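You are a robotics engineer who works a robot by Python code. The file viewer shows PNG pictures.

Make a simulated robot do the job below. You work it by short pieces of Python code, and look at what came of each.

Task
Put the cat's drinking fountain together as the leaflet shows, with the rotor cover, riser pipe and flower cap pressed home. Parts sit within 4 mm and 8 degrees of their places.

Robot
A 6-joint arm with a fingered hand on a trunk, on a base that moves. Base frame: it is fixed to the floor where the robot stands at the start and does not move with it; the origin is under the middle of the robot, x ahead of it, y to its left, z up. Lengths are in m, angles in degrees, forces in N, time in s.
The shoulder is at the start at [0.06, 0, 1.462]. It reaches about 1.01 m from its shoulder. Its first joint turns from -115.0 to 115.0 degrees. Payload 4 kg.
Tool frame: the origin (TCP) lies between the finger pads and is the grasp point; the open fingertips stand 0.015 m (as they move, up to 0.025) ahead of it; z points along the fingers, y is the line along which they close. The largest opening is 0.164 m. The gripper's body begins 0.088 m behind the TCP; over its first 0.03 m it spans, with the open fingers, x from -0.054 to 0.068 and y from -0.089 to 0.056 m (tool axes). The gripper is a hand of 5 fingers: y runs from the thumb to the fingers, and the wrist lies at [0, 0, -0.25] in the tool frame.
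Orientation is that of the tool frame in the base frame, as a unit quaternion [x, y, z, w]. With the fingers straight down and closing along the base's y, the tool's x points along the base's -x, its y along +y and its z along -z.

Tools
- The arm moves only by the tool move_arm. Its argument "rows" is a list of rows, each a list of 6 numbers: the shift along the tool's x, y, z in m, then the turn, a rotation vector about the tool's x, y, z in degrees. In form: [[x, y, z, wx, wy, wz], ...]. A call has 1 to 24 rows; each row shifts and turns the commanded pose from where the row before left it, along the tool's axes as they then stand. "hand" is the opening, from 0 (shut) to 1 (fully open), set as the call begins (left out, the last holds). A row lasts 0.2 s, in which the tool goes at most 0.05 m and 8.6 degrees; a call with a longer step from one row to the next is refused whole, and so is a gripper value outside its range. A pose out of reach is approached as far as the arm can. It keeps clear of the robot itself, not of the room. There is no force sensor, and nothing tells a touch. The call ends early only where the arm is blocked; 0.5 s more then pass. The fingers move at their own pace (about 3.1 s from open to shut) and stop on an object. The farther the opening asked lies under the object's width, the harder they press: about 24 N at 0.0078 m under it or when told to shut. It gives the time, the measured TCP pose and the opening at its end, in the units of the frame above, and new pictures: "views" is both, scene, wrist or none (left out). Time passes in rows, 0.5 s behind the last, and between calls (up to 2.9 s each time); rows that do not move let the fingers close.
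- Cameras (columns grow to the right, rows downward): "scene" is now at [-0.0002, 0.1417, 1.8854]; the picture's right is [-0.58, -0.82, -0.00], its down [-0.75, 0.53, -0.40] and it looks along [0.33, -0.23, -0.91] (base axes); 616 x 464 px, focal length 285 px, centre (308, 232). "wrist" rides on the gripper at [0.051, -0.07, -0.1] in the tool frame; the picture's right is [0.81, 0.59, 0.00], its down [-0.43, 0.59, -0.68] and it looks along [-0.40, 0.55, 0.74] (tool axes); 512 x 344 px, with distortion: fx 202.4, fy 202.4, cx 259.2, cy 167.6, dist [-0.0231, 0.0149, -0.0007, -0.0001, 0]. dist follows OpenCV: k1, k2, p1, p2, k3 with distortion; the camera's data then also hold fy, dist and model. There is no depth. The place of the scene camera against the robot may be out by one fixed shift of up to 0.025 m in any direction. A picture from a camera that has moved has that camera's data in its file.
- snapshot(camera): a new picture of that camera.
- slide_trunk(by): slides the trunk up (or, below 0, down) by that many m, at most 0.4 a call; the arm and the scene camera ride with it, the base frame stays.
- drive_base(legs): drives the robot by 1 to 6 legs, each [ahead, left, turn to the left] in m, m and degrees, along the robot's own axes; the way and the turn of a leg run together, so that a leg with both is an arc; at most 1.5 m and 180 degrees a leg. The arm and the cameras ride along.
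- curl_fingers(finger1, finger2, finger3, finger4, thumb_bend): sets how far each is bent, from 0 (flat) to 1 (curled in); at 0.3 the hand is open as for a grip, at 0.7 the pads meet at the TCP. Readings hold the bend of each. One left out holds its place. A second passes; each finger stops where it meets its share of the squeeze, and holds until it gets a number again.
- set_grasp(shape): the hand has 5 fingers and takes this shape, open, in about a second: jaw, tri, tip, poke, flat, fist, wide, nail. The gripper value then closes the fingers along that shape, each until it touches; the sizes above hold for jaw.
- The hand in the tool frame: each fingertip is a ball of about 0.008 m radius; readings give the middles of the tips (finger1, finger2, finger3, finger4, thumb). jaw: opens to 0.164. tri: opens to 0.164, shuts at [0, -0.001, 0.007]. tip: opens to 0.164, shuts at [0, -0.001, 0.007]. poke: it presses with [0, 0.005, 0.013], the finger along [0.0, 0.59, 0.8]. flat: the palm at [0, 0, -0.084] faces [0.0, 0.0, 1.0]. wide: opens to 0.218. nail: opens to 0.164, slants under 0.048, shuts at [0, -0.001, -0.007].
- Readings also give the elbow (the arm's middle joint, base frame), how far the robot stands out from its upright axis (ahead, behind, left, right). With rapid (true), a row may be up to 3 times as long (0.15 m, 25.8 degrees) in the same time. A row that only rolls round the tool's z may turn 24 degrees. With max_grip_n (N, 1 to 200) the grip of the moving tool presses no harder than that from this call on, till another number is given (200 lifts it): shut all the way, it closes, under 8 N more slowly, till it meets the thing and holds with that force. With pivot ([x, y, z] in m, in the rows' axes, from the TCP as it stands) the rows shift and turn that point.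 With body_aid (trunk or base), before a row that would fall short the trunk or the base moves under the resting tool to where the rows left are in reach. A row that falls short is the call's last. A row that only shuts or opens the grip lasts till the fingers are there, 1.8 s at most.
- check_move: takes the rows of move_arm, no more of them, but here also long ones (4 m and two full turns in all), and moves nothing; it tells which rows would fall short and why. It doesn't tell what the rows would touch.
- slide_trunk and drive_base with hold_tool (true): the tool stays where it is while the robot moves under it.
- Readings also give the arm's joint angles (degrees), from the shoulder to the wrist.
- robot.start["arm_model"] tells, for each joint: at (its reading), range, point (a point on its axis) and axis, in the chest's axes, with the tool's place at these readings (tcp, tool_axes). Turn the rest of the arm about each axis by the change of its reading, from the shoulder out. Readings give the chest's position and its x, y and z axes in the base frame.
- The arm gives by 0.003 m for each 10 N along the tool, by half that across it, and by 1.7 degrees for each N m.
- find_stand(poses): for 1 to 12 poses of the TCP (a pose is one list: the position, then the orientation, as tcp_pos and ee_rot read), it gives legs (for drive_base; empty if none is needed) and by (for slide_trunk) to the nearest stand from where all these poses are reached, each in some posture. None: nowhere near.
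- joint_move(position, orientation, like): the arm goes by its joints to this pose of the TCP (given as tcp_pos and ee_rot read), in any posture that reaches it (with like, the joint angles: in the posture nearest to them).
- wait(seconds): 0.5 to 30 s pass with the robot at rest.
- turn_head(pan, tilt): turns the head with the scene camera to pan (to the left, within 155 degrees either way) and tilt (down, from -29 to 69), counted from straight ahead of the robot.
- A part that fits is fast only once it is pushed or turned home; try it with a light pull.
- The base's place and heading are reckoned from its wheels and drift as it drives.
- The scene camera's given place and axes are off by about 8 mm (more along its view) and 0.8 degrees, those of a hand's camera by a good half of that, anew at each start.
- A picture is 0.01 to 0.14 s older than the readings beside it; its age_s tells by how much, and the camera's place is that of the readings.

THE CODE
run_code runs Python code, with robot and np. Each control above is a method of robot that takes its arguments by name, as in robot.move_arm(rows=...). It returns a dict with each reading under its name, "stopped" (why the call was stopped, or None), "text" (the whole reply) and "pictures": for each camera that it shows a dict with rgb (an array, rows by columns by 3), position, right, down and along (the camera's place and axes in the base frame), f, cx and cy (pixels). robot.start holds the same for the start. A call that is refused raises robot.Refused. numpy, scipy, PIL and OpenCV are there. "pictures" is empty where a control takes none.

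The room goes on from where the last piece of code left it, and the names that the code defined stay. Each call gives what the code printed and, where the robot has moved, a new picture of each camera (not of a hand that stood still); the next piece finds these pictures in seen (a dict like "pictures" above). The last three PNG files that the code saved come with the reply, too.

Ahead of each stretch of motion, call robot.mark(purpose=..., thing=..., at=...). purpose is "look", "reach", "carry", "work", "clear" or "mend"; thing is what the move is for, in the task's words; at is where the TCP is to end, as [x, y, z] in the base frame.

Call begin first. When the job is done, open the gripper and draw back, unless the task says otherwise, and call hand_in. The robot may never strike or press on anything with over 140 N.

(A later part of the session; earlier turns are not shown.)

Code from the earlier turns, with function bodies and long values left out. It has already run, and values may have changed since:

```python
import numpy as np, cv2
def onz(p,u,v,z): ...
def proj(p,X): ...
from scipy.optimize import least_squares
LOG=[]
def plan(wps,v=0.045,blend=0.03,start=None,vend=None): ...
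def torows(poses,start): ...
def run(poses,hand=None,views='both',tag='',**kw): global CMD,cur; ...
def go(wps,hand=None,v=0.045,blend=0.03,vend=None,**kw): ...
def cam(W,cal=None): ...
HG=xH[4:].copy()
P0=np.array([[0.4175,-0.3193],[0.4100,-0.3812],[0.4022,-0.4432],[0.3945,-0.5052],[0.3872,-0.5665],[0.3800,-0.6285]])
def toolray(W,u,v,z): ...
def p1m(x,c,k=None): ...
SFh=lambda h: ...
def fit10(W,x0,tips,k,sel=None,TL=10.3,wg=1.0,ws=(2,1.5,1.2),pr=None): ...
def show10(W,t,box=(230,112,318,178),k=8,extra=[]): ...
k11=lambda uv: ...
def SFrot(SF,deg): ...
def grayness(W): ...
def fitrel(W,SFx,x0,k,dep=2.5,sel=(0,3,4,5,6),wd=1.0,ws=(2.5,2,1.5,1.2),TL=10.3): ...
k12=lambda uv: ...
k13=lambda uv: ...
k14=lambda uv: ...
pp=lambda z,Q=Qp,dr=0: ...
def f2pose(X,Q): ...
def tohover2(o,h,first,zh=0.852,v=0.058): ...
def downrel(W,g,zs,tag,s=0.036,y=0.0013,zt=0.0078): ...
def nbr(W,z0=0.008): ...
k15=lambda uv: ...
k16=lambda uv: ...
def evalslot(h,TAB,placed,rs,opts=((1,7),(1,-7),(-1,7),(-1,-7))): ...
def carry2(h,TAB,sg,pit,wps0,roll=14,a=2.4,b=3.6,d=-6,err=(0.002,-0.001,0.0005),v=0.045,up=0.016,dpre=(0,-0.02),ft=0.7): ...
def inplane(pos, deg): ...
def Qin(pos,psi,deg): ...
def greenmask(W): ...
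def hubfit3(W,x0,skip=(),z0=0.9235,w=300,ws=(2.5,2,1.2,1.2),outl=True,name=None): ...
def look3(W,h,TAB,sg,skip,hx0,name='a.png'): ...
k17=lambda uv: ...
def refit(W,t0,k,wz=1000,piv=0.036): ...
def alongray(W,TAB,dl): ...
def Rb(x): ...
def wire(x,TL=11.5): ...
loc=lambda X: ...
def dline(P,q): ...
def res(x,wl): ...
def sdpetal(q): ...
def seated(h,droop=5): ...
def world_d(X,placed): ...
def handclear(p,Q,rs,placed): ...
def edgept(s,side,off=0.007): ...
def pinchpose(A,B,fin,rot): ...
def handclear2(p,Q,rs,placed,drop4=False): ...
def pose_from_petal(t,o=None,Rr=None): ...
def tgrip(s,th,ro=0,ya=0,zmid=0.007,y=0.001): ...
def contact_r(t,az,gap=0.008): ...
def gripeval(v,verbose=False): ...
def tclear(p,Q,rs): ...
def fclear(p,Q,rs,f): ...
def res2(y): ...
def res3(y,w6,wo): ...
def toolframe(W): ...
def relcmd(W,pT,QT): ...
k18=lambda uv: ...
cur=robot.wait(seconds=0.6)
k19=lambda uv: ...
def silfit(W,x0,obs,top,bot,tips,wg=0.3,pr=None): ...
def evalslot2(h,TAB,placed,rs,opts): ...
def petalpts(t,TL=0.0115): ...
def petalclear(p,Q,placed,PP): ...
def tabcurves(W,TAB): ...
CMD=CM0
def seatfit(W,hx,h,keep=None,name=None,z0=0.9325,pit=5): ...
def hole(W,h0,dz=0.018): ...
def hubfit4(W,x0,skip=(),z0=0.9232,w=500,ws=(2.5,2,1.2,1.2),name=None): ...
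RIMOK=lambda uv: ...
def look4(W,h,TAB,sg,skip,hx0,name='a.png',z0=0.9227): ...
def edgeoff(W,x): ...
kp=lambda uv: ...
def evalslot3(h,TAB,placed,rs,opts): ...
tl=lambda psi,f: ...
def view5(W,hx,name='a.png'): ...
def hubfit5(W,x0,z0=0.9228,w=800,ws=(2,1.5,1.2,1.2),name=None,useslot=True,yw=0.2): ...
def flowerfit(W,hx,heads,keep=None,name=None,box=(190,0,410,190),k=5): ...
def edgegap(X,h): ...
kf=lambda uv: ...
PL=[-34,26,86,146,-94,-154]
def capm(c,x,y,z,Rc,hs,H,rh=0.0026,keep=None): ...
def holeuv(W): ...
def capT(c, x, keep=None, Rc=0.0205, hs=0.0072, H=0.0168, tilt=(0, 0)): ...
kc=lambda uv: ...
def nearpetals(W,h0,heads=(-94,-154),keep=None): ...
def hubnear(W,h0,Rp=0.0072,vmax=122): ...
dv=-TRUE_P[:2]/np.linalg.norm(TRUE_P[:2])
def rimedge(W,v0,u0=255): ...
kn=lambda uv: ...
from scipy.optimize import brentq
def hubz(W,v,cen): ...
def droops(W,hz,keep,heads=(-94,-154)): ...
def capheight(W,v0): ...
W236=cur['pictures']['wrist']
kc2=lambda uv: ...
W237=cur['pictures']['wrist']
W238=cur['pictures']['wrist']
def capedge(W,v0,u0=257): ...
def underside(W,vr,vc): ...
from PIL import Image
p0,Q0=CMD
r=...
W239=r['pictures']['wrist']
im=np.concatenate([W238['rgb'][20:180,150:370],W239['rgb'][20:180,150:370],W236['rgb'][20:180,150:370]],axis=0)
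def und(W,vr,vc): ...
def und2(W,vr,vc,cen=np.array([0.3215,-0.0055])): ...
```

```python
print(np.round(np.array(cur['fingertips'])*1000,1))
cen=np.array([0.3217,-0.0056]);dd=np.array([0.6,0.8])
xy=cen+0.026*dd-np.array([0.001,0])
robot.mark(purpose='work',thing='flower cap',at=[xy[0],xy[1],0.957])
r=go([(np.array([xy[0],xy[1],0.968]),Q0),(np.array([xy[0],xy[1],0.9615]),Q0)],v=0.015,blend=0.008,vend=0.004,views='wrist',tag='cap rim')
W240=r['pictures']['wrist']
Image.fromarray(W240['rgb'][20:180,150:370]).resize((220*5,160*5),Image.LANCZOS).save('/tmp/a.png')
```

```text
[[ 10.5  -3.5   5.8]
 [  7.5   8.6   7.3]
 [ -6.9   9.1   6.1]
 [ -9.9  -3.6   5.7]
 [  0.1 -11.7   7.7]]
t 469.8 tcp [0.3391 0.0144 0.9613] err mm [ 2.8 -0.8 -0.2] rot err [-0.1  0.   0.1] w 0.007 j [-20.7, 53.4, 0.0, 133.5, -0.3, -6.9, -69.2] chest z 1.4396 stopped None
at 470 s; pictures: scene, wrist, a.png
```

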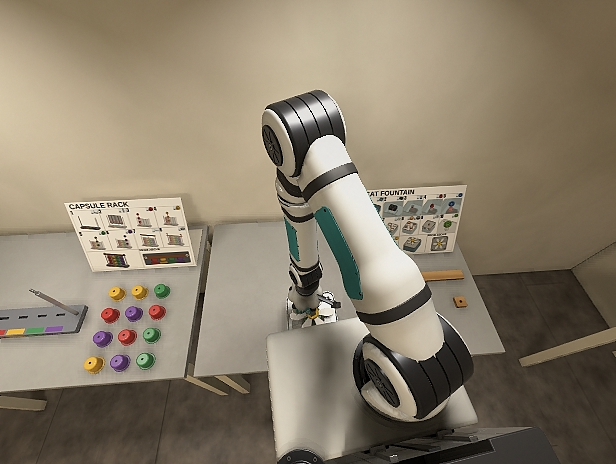

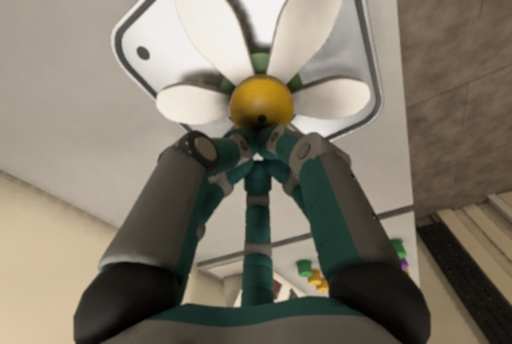

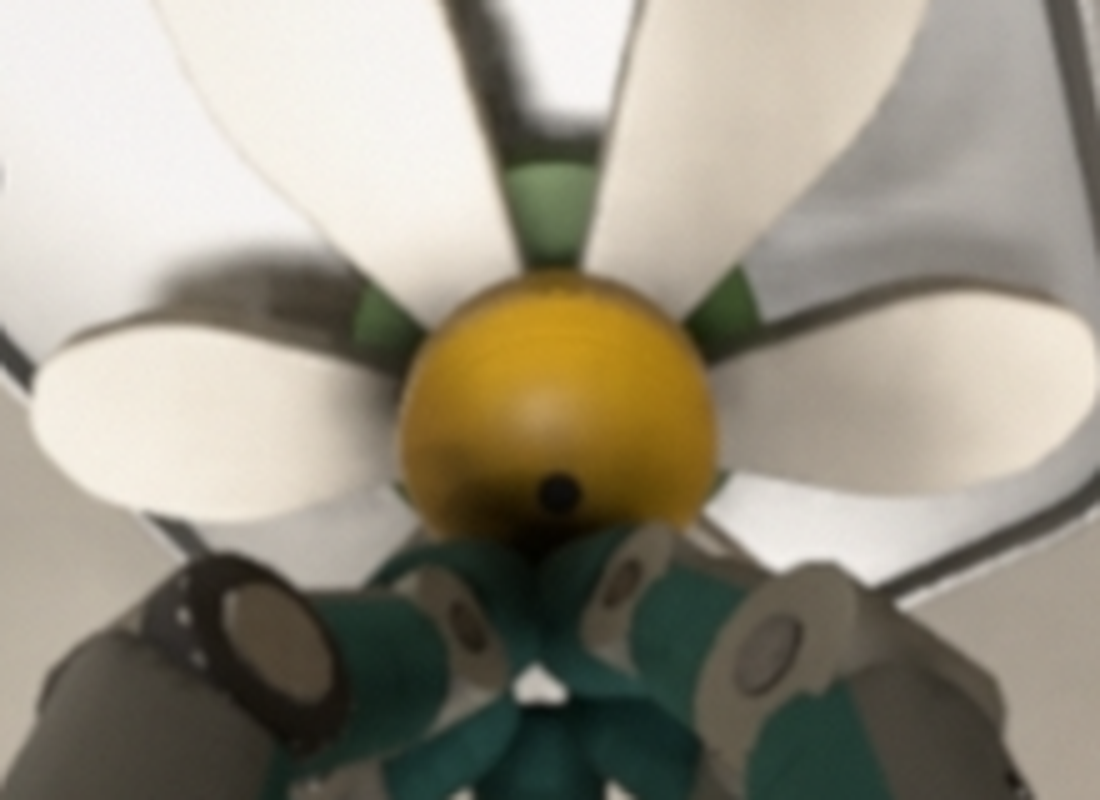

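```python
r=run([(np.array([xy[0],xy[1],0.9600]),Q0),(np.array([xy[0],xy[1],0.9582]),Q0)],views='wrist',tag='cap rim touch')
W241=r['pictures']['wrist']
print(np.round(np.array(r['fingertips'])*1000,1))
im=np.concatenate([W240['rgb'][35:140,205:315],W241['rgb'][35:140,205:315]],axis=1)
Image.fromarray(im).resize((220*6,105*6),Image.LANCZOS).save('/tmp/a.png')
def feats(W):
    a=W['rgb'].astype(float)
    col=a[40:135,258:264].mean(1)
    yel=col[:,0]-col[:,2]
    print('R',np.round(col[:,0]).astype(int))
    print('Y',np.round(yel).astype(int))
feats(W240);feats(W241)
```

```text
t 470.4 tcp [0.34   0.0139 0.9614] err mm [ 3.7 -1.3  3.2] rot err [-0.1 -0.1  0.1] w 0.0065 j [-20.7, 53.7, 0.0, 133.3, 0.4, -7.1, -69.9] chest z 1.4398 stopped None
[[ 10.7  -2.    6.2]
 [  6.2  10.2   7.3]
 [ -7.3   9.7   6.4]
 [-10.2  -2.8   6. ]
 [  0.   -9.7   6.1]]
R [228 212 187 162 142 123 106  84  64  58  56  56  78 112 123 124 122 118
 115 112 110 108 105 103 100  97  94  89  82  73  59  47  44  60  86 100
 108 121 142 164 185 193 195 196 197 200 201 197 198 199 198 197 196 195
 193 190 189 189 189 188 185 182 179 174 167 160 152 146 140 134 127 120
 113 103  78  48  27  20  16  14  12  14  18  21  18  13  10   8   9  12
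  15  16  16  16  16]
Y [  7   7   7   7   7   7   8  10  12  13  14  16  17  20  20  20  21  21
  21  20  19  19  20  19  18  17  17  17  16  15  14  14  22  37  55  69
  80  92 108 127 147 160 166 168 170 171 172 171 170 169 168 166 163 159
 153 146 139 132 124 118 111 107 103  99  96  93  92  90  91  92  91  88
  84  74  57  36  19  10   6   6   7  10  14  16  15  12   9   7   6   6
   4   2   1   0  -1]
R [203 191 172 152 133 114  97  81  64  52  49  47  48  69  99 109 107 104
 102 100  99  96  93  90  89  87  85  82  78  72  64  53  44  42  54  74
  86  93 102 119 139 157 167 172 174 176 178 180 178 176 176 176 176 174
 173 172 171 170 170 169 168 165 162 159 155 150 142 136 130 126 121 116
 109 102  92  78  55  33  22  16  13  12  13  16  19  18  13  10   8   7
   7   8   9  10  11]
Y [  6   6   6   6   6   5   6   7   9  11  12  13  14  15  17  19  18  18
  19  19  19  18  16  16  16  16  16  16  15  14  13  12  13  20  32  47
  58  67  76  91 109 127 140 148 150 152 153 154 153 152 152 150 148 146
 142 138 133 126 120 113 106 100  95  91  87  84  82  82  83  84  84  83
  82  79  72  60  44  28  17  11   8   9  10  13  15  15  13  10   8   6
   6   4   3   1   0]
at 470 s; pictures: scene, wrist, a.png
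```

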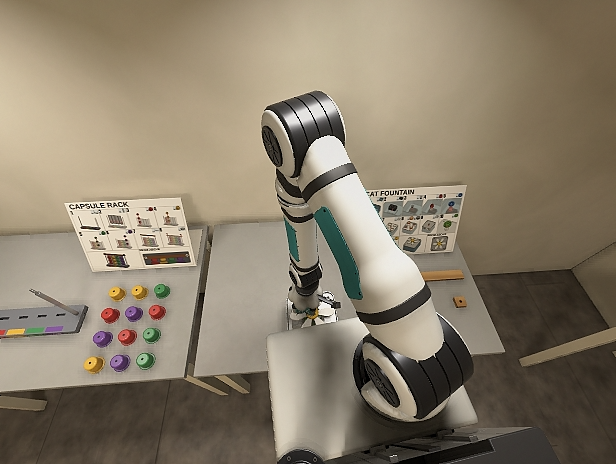

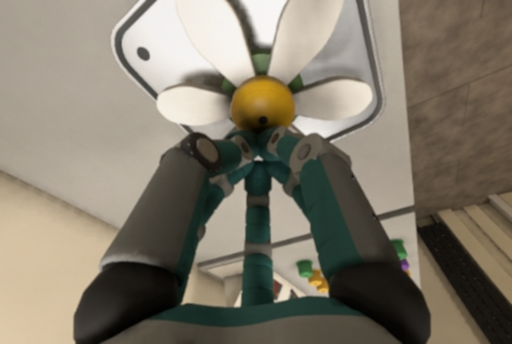

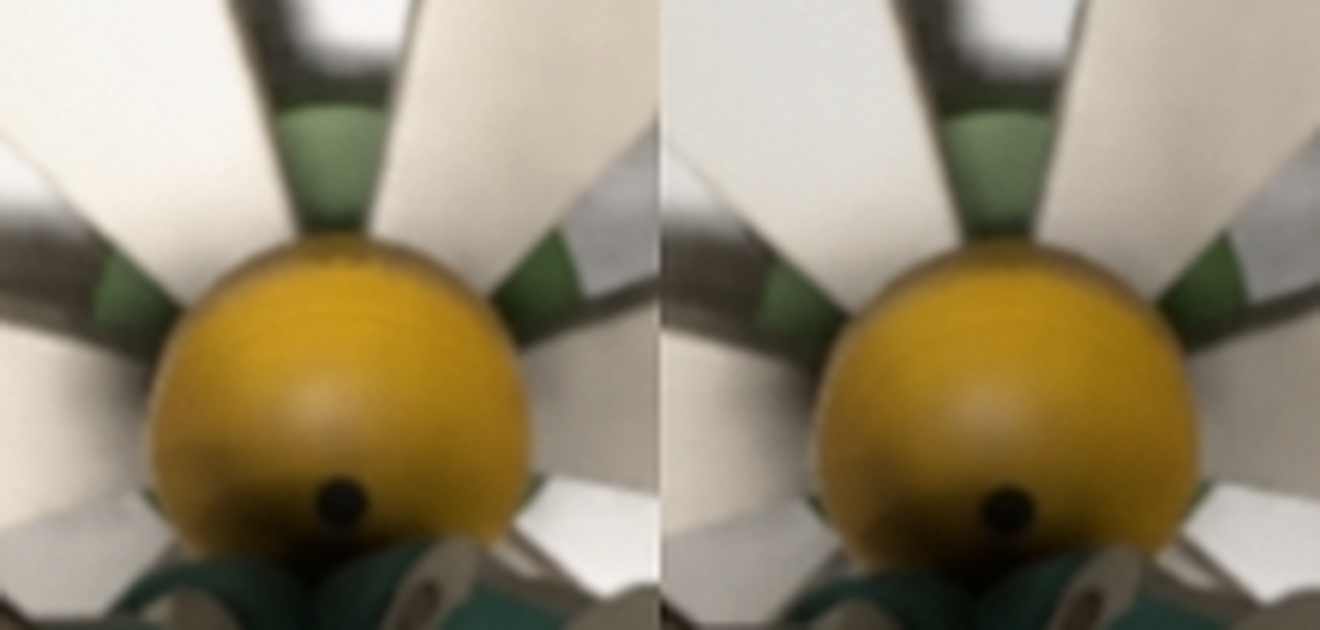

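```python
def holec(W,u0,v0):
    a=W['rgb'][v0-7:v0+8,u0-7:u0+8,0].astype(float)
    V,U=np.mgrid[v0-7:v0+8,u0-7:u0+8]
    # divide by a smooth background
    m=np.hypot(U-u0,V-v0)>5.2
    A=np.c_[np.ones(m.sum()),U[m]-u0,V[m]-v0,(V[m]-v0)**2]
    co=np.linalg.lstsq(A,np.log(a[m]+5),rcond=None)[0]
    bg=co[0]+co[1]*(U-u0)+co[2]*(V-v0)+co[3]*(V-v0)**2
    w=np.clip(bg-np.log(a+5)-0.2,0,0.6)*(~m)
    return (w*U).sum()/w.sum(),(w*V).sum()/w.sum()
for nm,W,off,vr,vc,h in [('236',W236,0.0,92,110,(257,148)),('240',W240,-0.0265,52,73,(261,118)),('241',W241,-0.0265,53,74,(262,120))]:
    u0=257 if nm=='236' else 261
    v=rimedge(W,vr,u0);c=capedge(W,vc,u0);hu,hv=holec(W,*h)
    zh=brentq(lambda z:toolray(W,u0,v,z)[:2]@dv-off+0.0294,0.005,0.08)
    zc=brentq(lambda z:toolray(W,u0,c,z)[:2]@dv-off+0.0208,-0.02,0.08)
    zt=brentq(lambda z:toolray(W,hu,hv,z)[:2]@dv-off,-0.03,0.06)
    print(nm,'rim %.2f edge %.2f hole %.2f %.2f'%(v,c,hu,hv),'hub z %.1f underside +%.1f top +%.1f'%(zh*1e3,(zh-zc)*1e3,(zh-zt)*1e3))
```

```text
236 rim 92.74 edge 110.19 hole 256.56 148.13 hub z 44.6 underside +10.3 top +28.0
240 rim 52.21 edge 73.43 hole 261.30 118.29 hub z 45.2 underside +14.1 top +32.7
241 rim 53.18 edge 74.44 hole 262.31 119.82 hub z 42.8 underside +13.6 top +32.2
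at 470 s; pictures: none, as the robot has not moved
```

```python
for nm,W,tz,vr,vc,h in [('236',W236,0.9681,92,110,(257,148)),('240',W240,0.9613,52,73,(261,118)),('241',W241,0.9614,53,74,(262,120))]:
    u0=257 if nm=='236' else 261
    v=rimedge(W,vr,u0);c=capedge(W,vc,u0);hu,hv=holec(W,*h)
    for zh in (tz-0.9235,tz-0.9228):
        off=toolray(W,u0,v,zh)[:2]@dv+0.0294
        zc=brentq(lambda z:toolray(W,u0,c,z)[:2]@dv-off+0.0208,-0.02,0.08)
        zt=brentq(lambda z:toolray(W,hu,hv,z)[:2]@dv-off,-0.03,0.06)
        e=toolray(W,u0,c,zh-0.0102)[:2]@dv-off+0.0208
        t=toolray(W,hu,hv,zh-0.0275)[:2]@dv-off
        print(nm,'off %.1f'%(off*1e3),'underside +%.1f top +%.1f'%((zh-zc)*1e3,(zh-zt)*1e3),' or lateral: edge %.2f hole %.2f'%(e*1e3,t*1e3))
```

```text
236 off 0.0 underside +10.3 top +28.0  or lateral: edge 0.03 hole 0.39
236 off 0.3 underside +10.4 top +28.3  or lateral: edge 0.10 hole 0.64
240 off -28.2 underside +12.0 top +28.4  or lateral: edge 0.59 hole 0.50
240 off -28.0 underside +12.2 top +28.8  or lateral: edge 0.65 hole 0.73
241 off -27.6 underside +12.2 top +29.3  or lateral: edge 0.66 hole 1.04
241 off -27.5 underside +12.4 top +29.7  or lateral: edge 0.72 hole 1.27
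at 470 s; pictures: none, as the robot has not moved
```

```python
def lk(A,B,u,v,r=6):
    a=cv2.GaussianBlur(A['rgb'].astype(np.float32),(0,0),0.7);b=cv2.GaussianBlur(B['rgb'].astype(np.float32),(0,0),0.7)
    V,U=np.mgrid[v-r:v+r+1,u-r:u+r+1].astype(np.float32)
    from scipy.ndimage import map_coordinates as mc
    pa=a[v-r:v+r+1,u-r:u+r+1].reshape(-1,3)
    def res(x):
        pb=np.stack([mc(b[...,k],[V.ravel()+x[1],U.ravel()+x[0]],order=3,mode='nearest',prefilter=False) for k in range(3)],1)
        pa2=np.stack([mc(a[...,k],[V.ravel(),U.ravel()],order=3,mode='nearest',prefilter=False) for k in range(3)],1)
        return (pb*x[2]+x[3]-pa2).ravel()
    o=least_squares(res,[0.5,0.5,1.1,0]);return o.x[:2]
pts={'lid dot':(143,53),'lid corner L':(113,40),'lid corner R':(378,108),'petal L tip':(160,102),'petal R tip':(367,92),'hub gap top':(261,53),'hub L':(225,82),'hub R':(297,80),'cap hole':(261,118),'cap near':(261,75),'cap/petal L':(236,86),'cap/petal R':(286,85),'cap side L':(230,104),'cap side R':(293,104),'capsule':(305,268),'finger':(203,150),'table edge':(405,205)}
for k,(u,v) in pts.items(): print(k,np.round(lk(W240,W241,u,v),2))
```

```text
lid dot [0.2  0.65]
lid corner L [0.05 0.51]
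lid corner R [0.82 1.48]
petal L tip [0.43 0.66]
petal R tip [ 0.6  -0.78]
hub gap top [0.67 0.93]
hub L [0.47 0.56]
hub R [1.09 0.55]
cap hole [0.89 0.74]
cap near [0.83 0.67]
cap/petal L [0.82 1.04]
cap/petal R [1.   0.81]
cap side L [0.62 0.7 ]
cap side R [0.64 0.45]
capsule [0.49 0.49]
finger [0.61 0.39]
table edge [0.52 0.66]
at 470 s; pictures: none, as the robot has not moved
```

```python
def wallh(W,u0,v1,v2,z1):
    r0=toolray(W,u0,v1,z1)[:2]@dv
    return (z1-brentq(lambda z:toolray(W,u0,v2,z)[:2]@dv-r0,-0.03,0.08))*1e3
print(wallh(W236,257,110.19,117.3,0.0343),wallh(W240,261,73.43,78.2,0.0276),wallh(W241,261,74.44,79.55,0.0276))
robot.mark(purpose='clear',thing='flower cap',at=[xy[0],xy[1],0.966])
r=run([(np.array([xy[0],xy[1],0.9620]),Q0),(np.array([xy[0],xy[1],0.966]),Q0)],views='wrist',tag='off cap rim')
W242=r['pictures']['wrist']
im=np.concatenate([W241['rgb'][35:140,205:315],W242['rgb'][35:140,205:315]],axis=1)
Image.fromarray(im).resize((220*6,105*6),Image.LANCZOS).save('/tmp/a.png')
feats(W242)
```

```text
10.34353844851383 8.201231124929716 8.692089498191038
t 471.4 tcp [0.3385 0.0145 0.965 ] err mm [ 2.2 -0.7 -1. ] rot err [-0.1  0.   0.1] w 0.0074 j [-20.6, 52.8, 0.0, 133.9, -0.5, -6.8, -69.1] chest z 1.4394 stopped None
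R [236 226 210 189 167 146 129 111  89  67  59  57  58  79 110 121 119 116
 113 111 109 107 105 102 101  98  96  92  87  79  67  55  48  56  78  96
 104 114 131 155 174 184 188 191 192 195 198 196 195 197 196 194 191 189
 185 182 179 177 177 175 173 170 167 162 156 149 142 136 129 123 116 108
  98  82  55  31  19  14  12  11  14  19  23  20  15  11   9   8  10  13
  17  19  20  19  18]
Y [  6   7   7   7   7   7   8   8   9  11  12  14  16  18  19  20  20  20
  19  19  19  19  18  18  18  17  17  16  16  16  14  14  19  32  48  63
  74  84  97 116 136 151 159 163 165 167 168 169 168 168 167 163 159 154
 147 141 134 126 119 113 108 103 100  97  94  92  92  92  91  90  87  83
  76  62  43  25  13   7   6   8  11  15  17  16  13  10   7   6   6   4
   3   1   0  -1  -2]
at 471 s; pictures: scene, wrist, a.png
```

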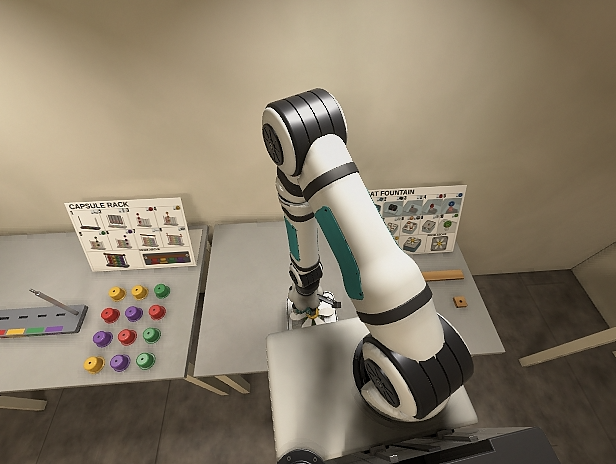

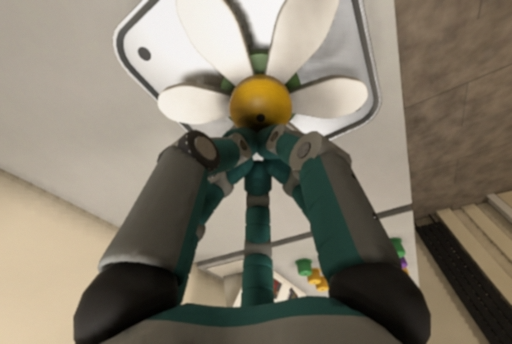

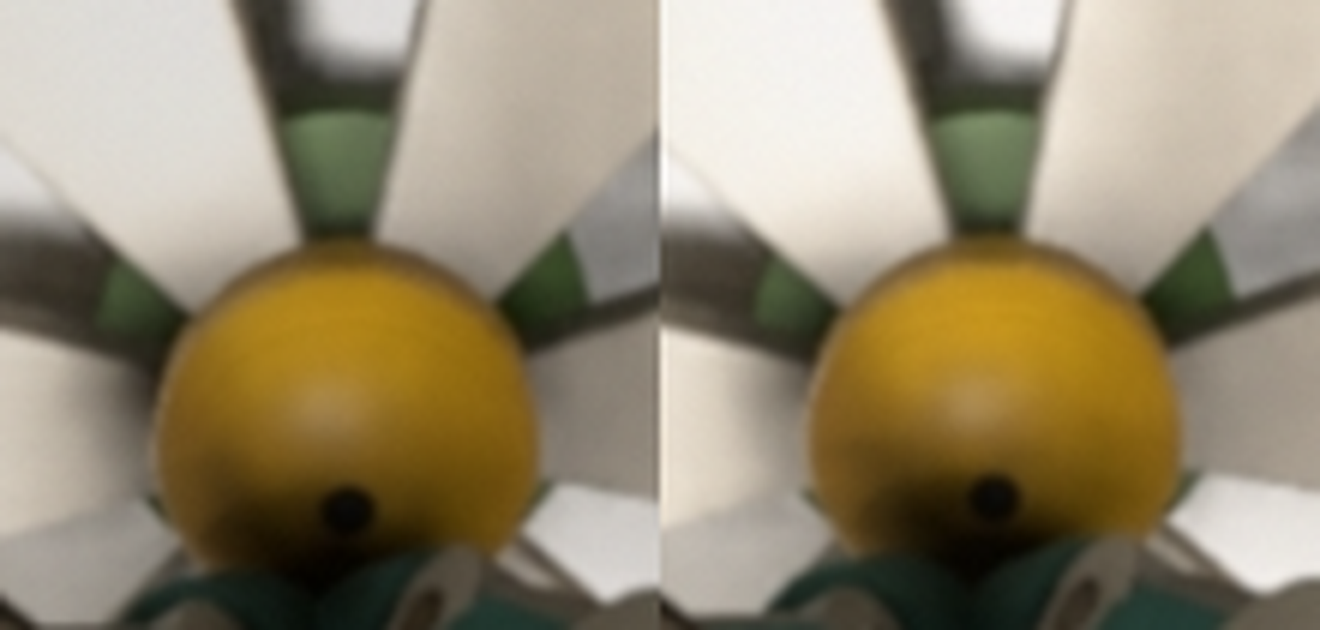

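```python
for nm,W,tz,vr,vc,h in [('240',W240,0.9613,52,73,(261,118)),('241',W241,0.9612,53,74,(262,120)),('242',W242,0.965,53,74,(260,118))]:
    u0={'240':261,'241':262,'242':260}[nm]
    v=rimedge(W,vr,u0);c=capedge(W,vc,u0);hu,hv=holec(W,*h)
    zh=tz-0.9235
    off=toolray(W,u0,v,zh)[:2]@dv+0.0294
    e=toolray(W,u0,c,zh-0.0102)[:2]@dv-off+0.0208
    t=toolray(W,hu,hv,zh-0.0275)[:2]@dv-off
    print(nm,'rim %.2f edge %.2f hole %.2f %.2f'%(v,c,hu,hv),'off %.1f'%(off*1e3),'lateral: edge %.2f hole %.2f  diff %.2f'%(e*1e3,t*1e3,(t-e)*1e3))
for k,(u,v) in pts.items(): print(k,np.round(lk(W240,W242,u,v),2),np.round(lk(W241,W242,u,v),2))
```

```text
240 rim 52.21 edge 73.43 hole 261.30 118.29 off -28.2 lateral: edge 0.59 hole 0.50  diff -0.09
241 rim 53.14 edge 74.38 hole 262.31 119.82 off -27.7 lateral: edge 0.63 hole 1.00  diff 0.38
242 rim 53.22 edge 78.26 hole 260.03 117.56 off -26.8 lateral: edge 3.28 hole 0.62  diff -2.66
lid dot [1.17 0.62] [1.11 0.11]
lid corner L [1.84 1.35] [1.81 1.16]
lid corner R [-1.39 -1.71] [-3.24 -1.82]
petal L tip [0.77 0.35] [ 0.78 -0.12]
petal R tip [0.29 0.3 ] [0.34 0.46]
hub gap top [-0.13  1.12] [0.23 0.47]
hub L [0.41 0.55] [0.48 0.49]
hub R [-1.55  0.02] [-2.94 -0.25]
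cap hole [-1.3  -0.37] [-2.32 -0.84]
cap near [-0.45  0.51] [-1.62 -0.19]
cap/petal L [-0.47 -0.  ] [-1.45 -1.16]
cap/petal R [-1.4   0.01] [-2.55 -0.74]
cap side L [ 0.19 -2.8 ] [0.46 0.31]
cap side R [0.27 0.7 ] [ 0.16 -1.15]
capsule [0.23 0.09] [-0.24  0.01]
finger [0.5  0.49] [0.43 0.58]
table edge [-0.13 -1.03] [-0.61 -1.69]
at 471 s; pictures: none, as the robot has not moved
```

```python
print('HG',HG); 
try: print('PL',PL if np.size(PL)<60 else np.shape(PL))
except Exception as e: print(e)
```

```text
HG [0.0295 0.0073 0.0197 0.0058 0.0028]
PL [-34, 26, 86, 146, -94, -154]
at 471 s; pictures: none, as the robot has not moved
```

```python
def dotc(W,u0,v0):
    a=W['rgb'][v0-10:v0+11,u0-10:u0+11].astype(float).mean(2);V,U=np.mgrid[v0-10:v0+11,u0-10:u0+11]
    w=np.clip(0.7*np.percentile(a,80)-a,0,None)*(np.hypot(U-u0,V-v0)<9.5);return (w*U).sum()/w.sum(),(w*V).sum()/w.sum()
hx0=[0.3217,-0.0056,0.9228]
for nm,W,d in [('236',W236,(155,86)),('237',W237,(153,88)),('238',W238,(152,88)),('239',W239,(157,85)),('240',W240,(143,53)),('241',W241,(143,53)),('242',W242,(144,54))]:
    c=cam(W);u,v=dotc(W,*d);P=onz(c,u,v,0.905)
    print(nm,'dot',np.round([u,v],2),np.round(P,4))
    if nm=='236': P0=P
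    hx=np.array(hx0)+(P-P0)
    flowerfit(W,hx,[-94,-154]+([-34,146] if nm!='236' else []),keep=lambda uv:(uv[:,1]<(128 if nm in('237','238','239') else 135 if nm!='236' else 100)),name='/tmp/f%s.png'%nm if nm in('238','241') else None,box=(130,10,390,160),k=4)
```

```text
236 dot [154.89  86.15] [ 0.3705 -0.0763  0.905 ]
petal -94 root r,t,z [15.4 -1.1  6.9] heading -93.4 droop 5.1 | by root -97.0
petal -154 root r,t,z [19.  -3.7  1.4] heading -149.0 droop -12.8 | by root -163.3
237 dot [151.9   87.63] [ 0.3711 -0.0755  0.905 ]
petal -94 root r,t,z [15.1 -2.6  9.1] heading -90.6 droop 5.3 | by root -100.7
petal -154 root r,t,z [17.6  0.8 14.4] heading -159.5 droop 12.7 | by root -152.9
petal -34 root r,t,z [15.  -0.2  8.3] heading -30.6 droop 4.4 | by root -33.8
petal 146 root r,t,z [13.1 -6.   8.6] heading 170.7 droop -14.7 | by root 135.0
238 dot [152.48  88.18] [ 0.3696 -0.075   0.905 ]
petal -94 root r,t,z [15.3 -2.9  9.5] heading -89.7 droop 6.6 | by root -101.1
petal -154 root r,t,z [16.9  0.7 11.6] heading -159.0 droop 11.7 | by root -153.3
petal -34 root r,t,z [15.1 -1.   8.3] heading -29.9 droop 4.7 | by root -35.7
petal 146 root r,t,z [12.2 -6.7  8.4] heading 172.3 droop -14.3 | by root 133.3
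239 dot [156.29  84.86] [ 0.3715 -0.0772  0.905 ]
petal -94 root r,t,z [15.6 -2.2  8.1] heading -91.3 droop 7.5 | by root -99.7
petal -154 root r,t,z [16.6 -1.6  7.6] heading -152.1 droop -2.1 | by root -158.2
petal -34 root r,t,z [14.6  0.7  8. ] heading -33.6 droop 4.8 | by root -32.0
petal 146 root r,t,z [12.3 -4.   8.8] heading 166.0 droop -12.1 | by root 139.6
240 dot [142.68  52.66] [ 0.3733 -0.0747  0.905 ]
petal -94 root r,t,z [17.9 -2.6  7.3] heading -94.0 droop 4.1 | by root -101.4
petal -154 root r,t,z [19.8 -2.1  6.2] heading -151.0 droop -1.3 | by root -159.2
petal -34 root r,t,z [16.2 -2.2  7.6] heading -31.4 droop 6.7 | by root -39.6
petal 146 root r,t,z [21.   2.5  9. ] heading 143.8 droop 7.6 | by root 152.8
241 dot [142.83  53.28] [ 0.373 -0.075  0.905]
petal -94 root r,t,z [17.5 -1.7  5. ] heading -94.3 droop 2.1 | by root -99.1
petal -154 root r,t,z [19.1 -2.3  3.7] heading -150.2 droop -3.6 | by root -159.6
petal -34 root r,t,z [16.  -1.3  6.1] heading -32.2 droop 5.5 | by root -37.3
petal 146 root r,t,z [20.3  1.3  6.3] heading 145.3 droop 5.6 | by root 149.6
242 dot [143.97  53.44] [ 0.3726 -0.0741  0.905 ]
petal -94 root r,t,z [17.  -1.8  4.2] heading -94.9 droop -0.8 | by root -99.4
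petal -154 root r,t,z [19.8 -2.2  5.8] heading -150.5 droop -2.1 | by root -159.5
petal -34 root r,t,z [15.6 -1.1  6.5] heading -32.2 droop 5.4 | by root -36.8
petal 146 root r,t,z [20.9  2.2  8.4] heading 145.0 droop 6.9 | by root 152.1
at 471 s; pictures: f238.png, f241.png
```

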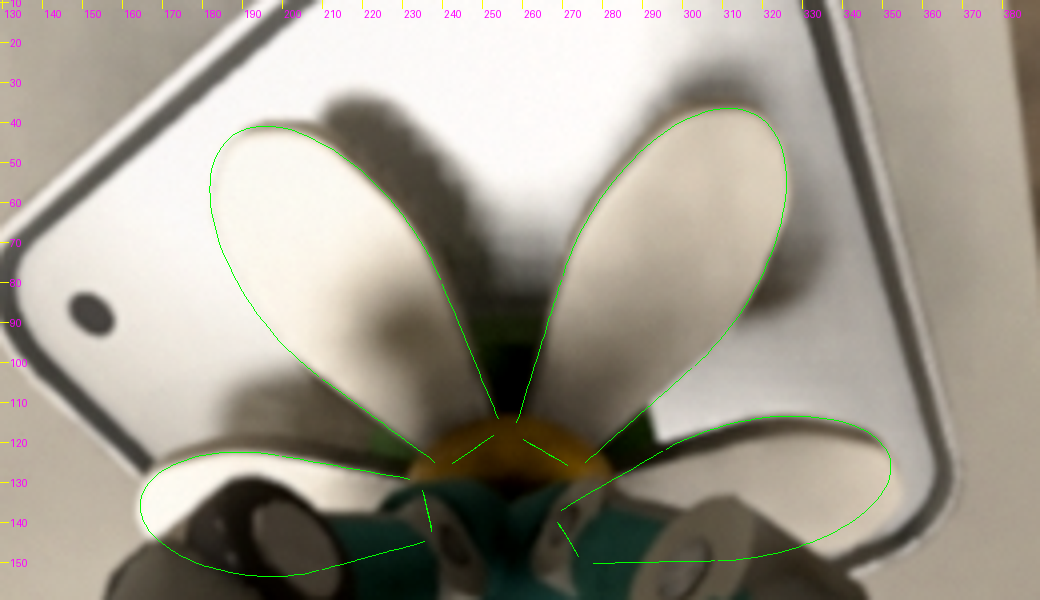

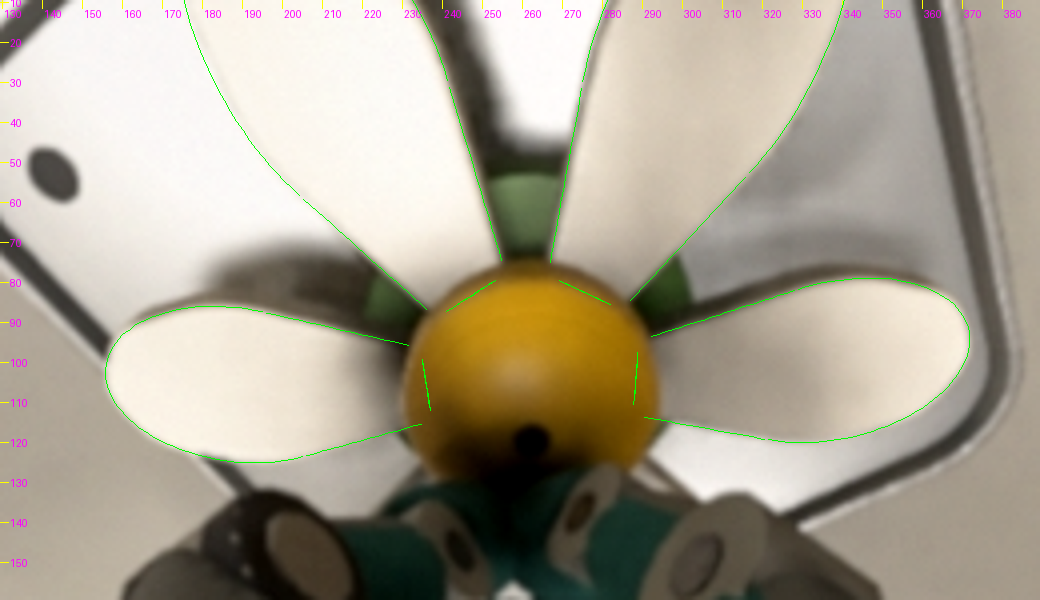

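```python
goal=np.array([0.38,-0.22,1.04])
poses=[(np.array([xy[0]+0.002,xy[1]+0.001,0.983]),Q0)]
poses+=plan([(np.array([0.365,0.0,1.01]),Q0),(goal,Q0)],v=0.04,blend=0.03,start=poses[0])
ck=robot.check_move(rows=torows(poses,CMD));print(ck['text'][:400])
```

```text
every row is in reach
fingertips at the last pose, as now bent (base frame): [[0.372, -0.225, 1.033], [0.376, -0.212, 1.032], [0.39, -0.211, 1.033], [0.394, -0.225, 1.032], [0.383, -0.233, 1.032]]
at 471 s; pictures: scene, wrist
```

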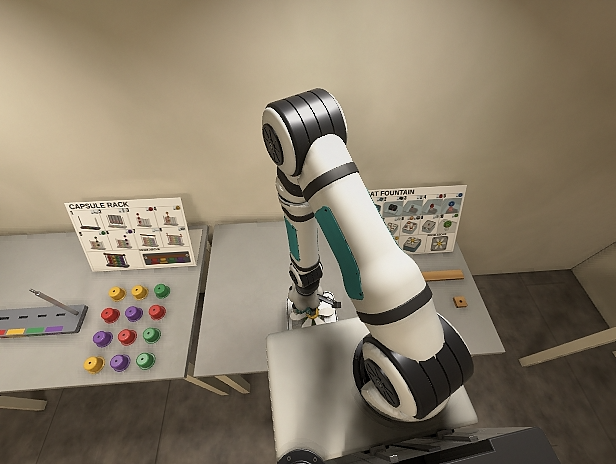

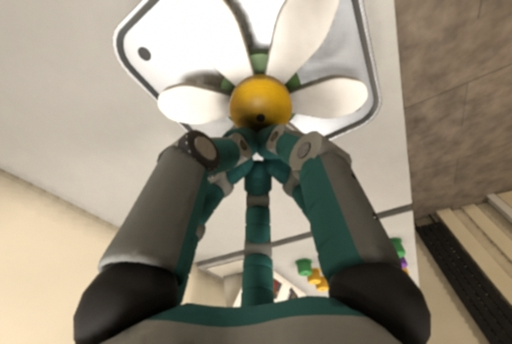

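```python
robot.mark(purpose='clear',thing='flower cap',at=list(goal))
r=run(poses,hand=1.0,views='both',tag='draw back')
W243=r['pictures']['wrist'];SF=r['pictures']['scene']
print(r['width'],np.round(r['fingertips'],3))
u,v=proj(SF,np.array([[0.3217,-0.0056,0.92]]))[0];print(u,v)
Image.fromarray(SF['rgb'][int(v)-50:int(v)+50,int(u)-60:int(u)+60]).resize((1080,900),Image.LANCZOS).save('/tmp/a.png')
Image.fromarray(W243['rgb']).resize((1280,860),Image.LANCZOS).save('/tmp/b.png')
```

```text
t 474.4 tcp [ 0.3835 -0.2208  1.0389] err mm [ 3.5 -0.8 -1.1] rot err [-0.1  0.   0.1] w 0.1634 j [21.8, 39.9, 0.0, 132.8, 0.6, 7.2, -112.6] chest z 1.4387 stopped None
0.1634 [[ 0.086 -0.028  0.007]
 [ 0.053  0.073  0.007]
 [-0.052  0.072  0.005]
 [-0.086 -0.028  0.006]
 [-0.    -0.09   0.006]]
317.50838656972707 322.4079226031175
at 474 s; pictures: scene, wrist, a.png, b.png
```

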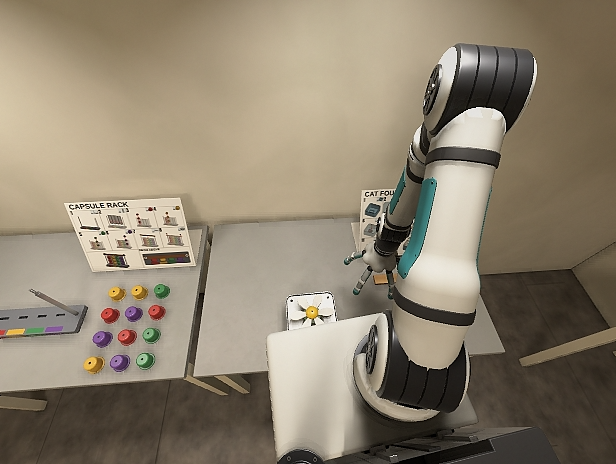

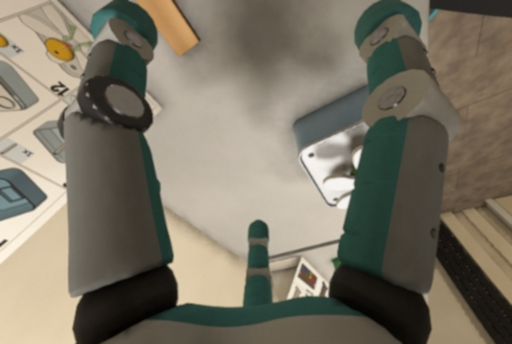

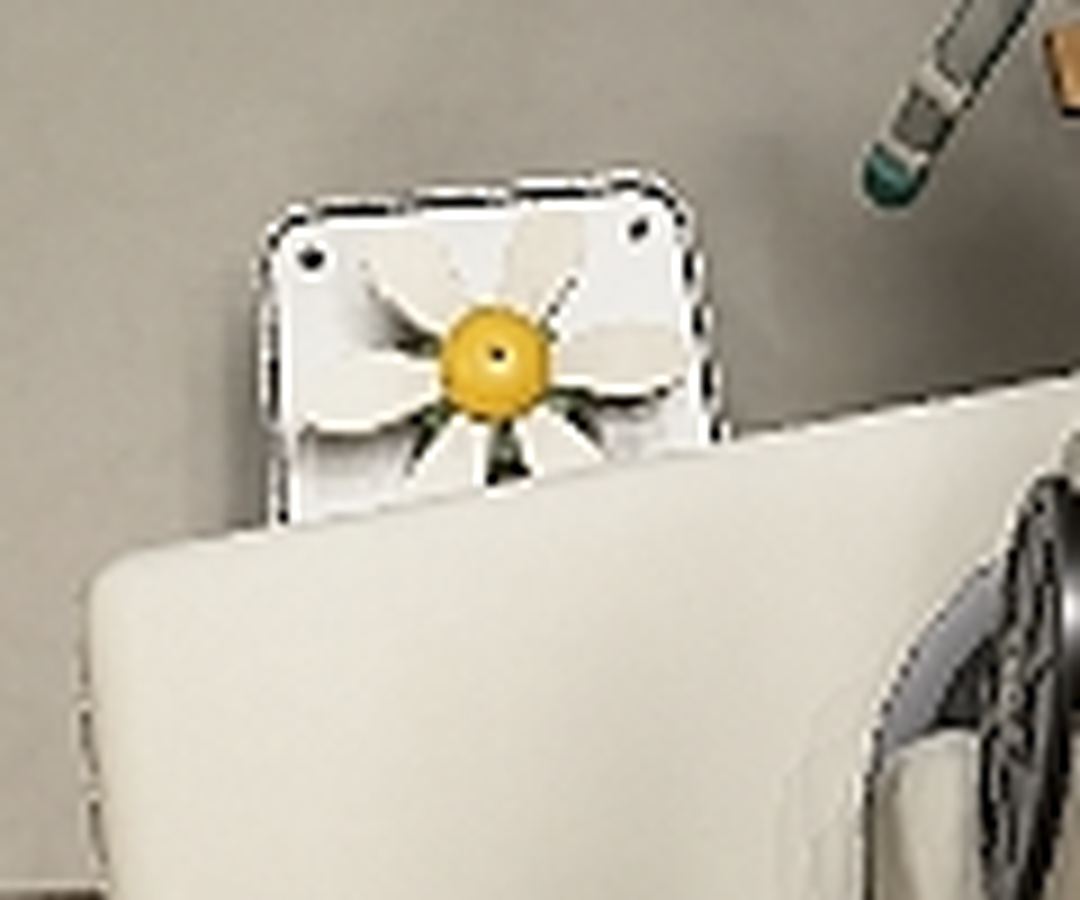

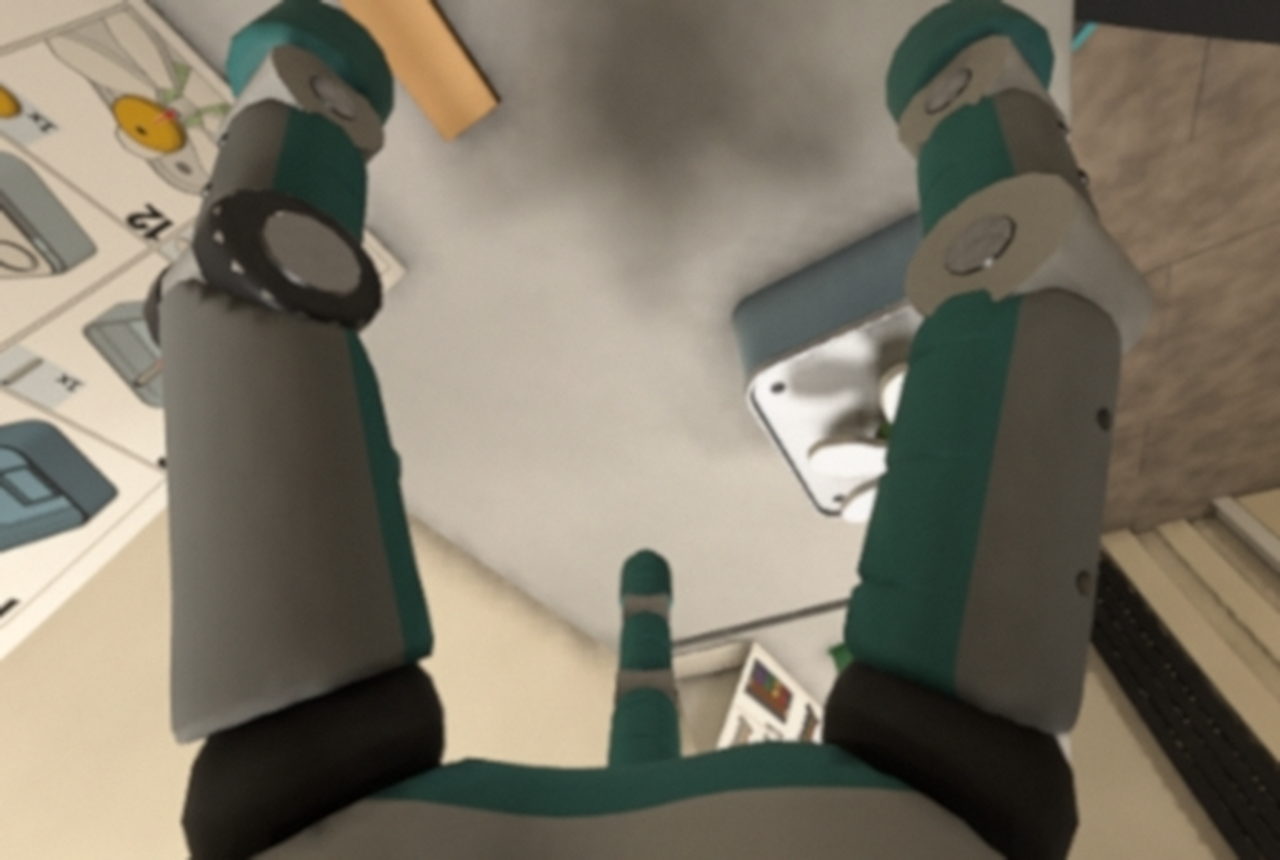

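Request:
hand_in()

```text
Handed in.
```

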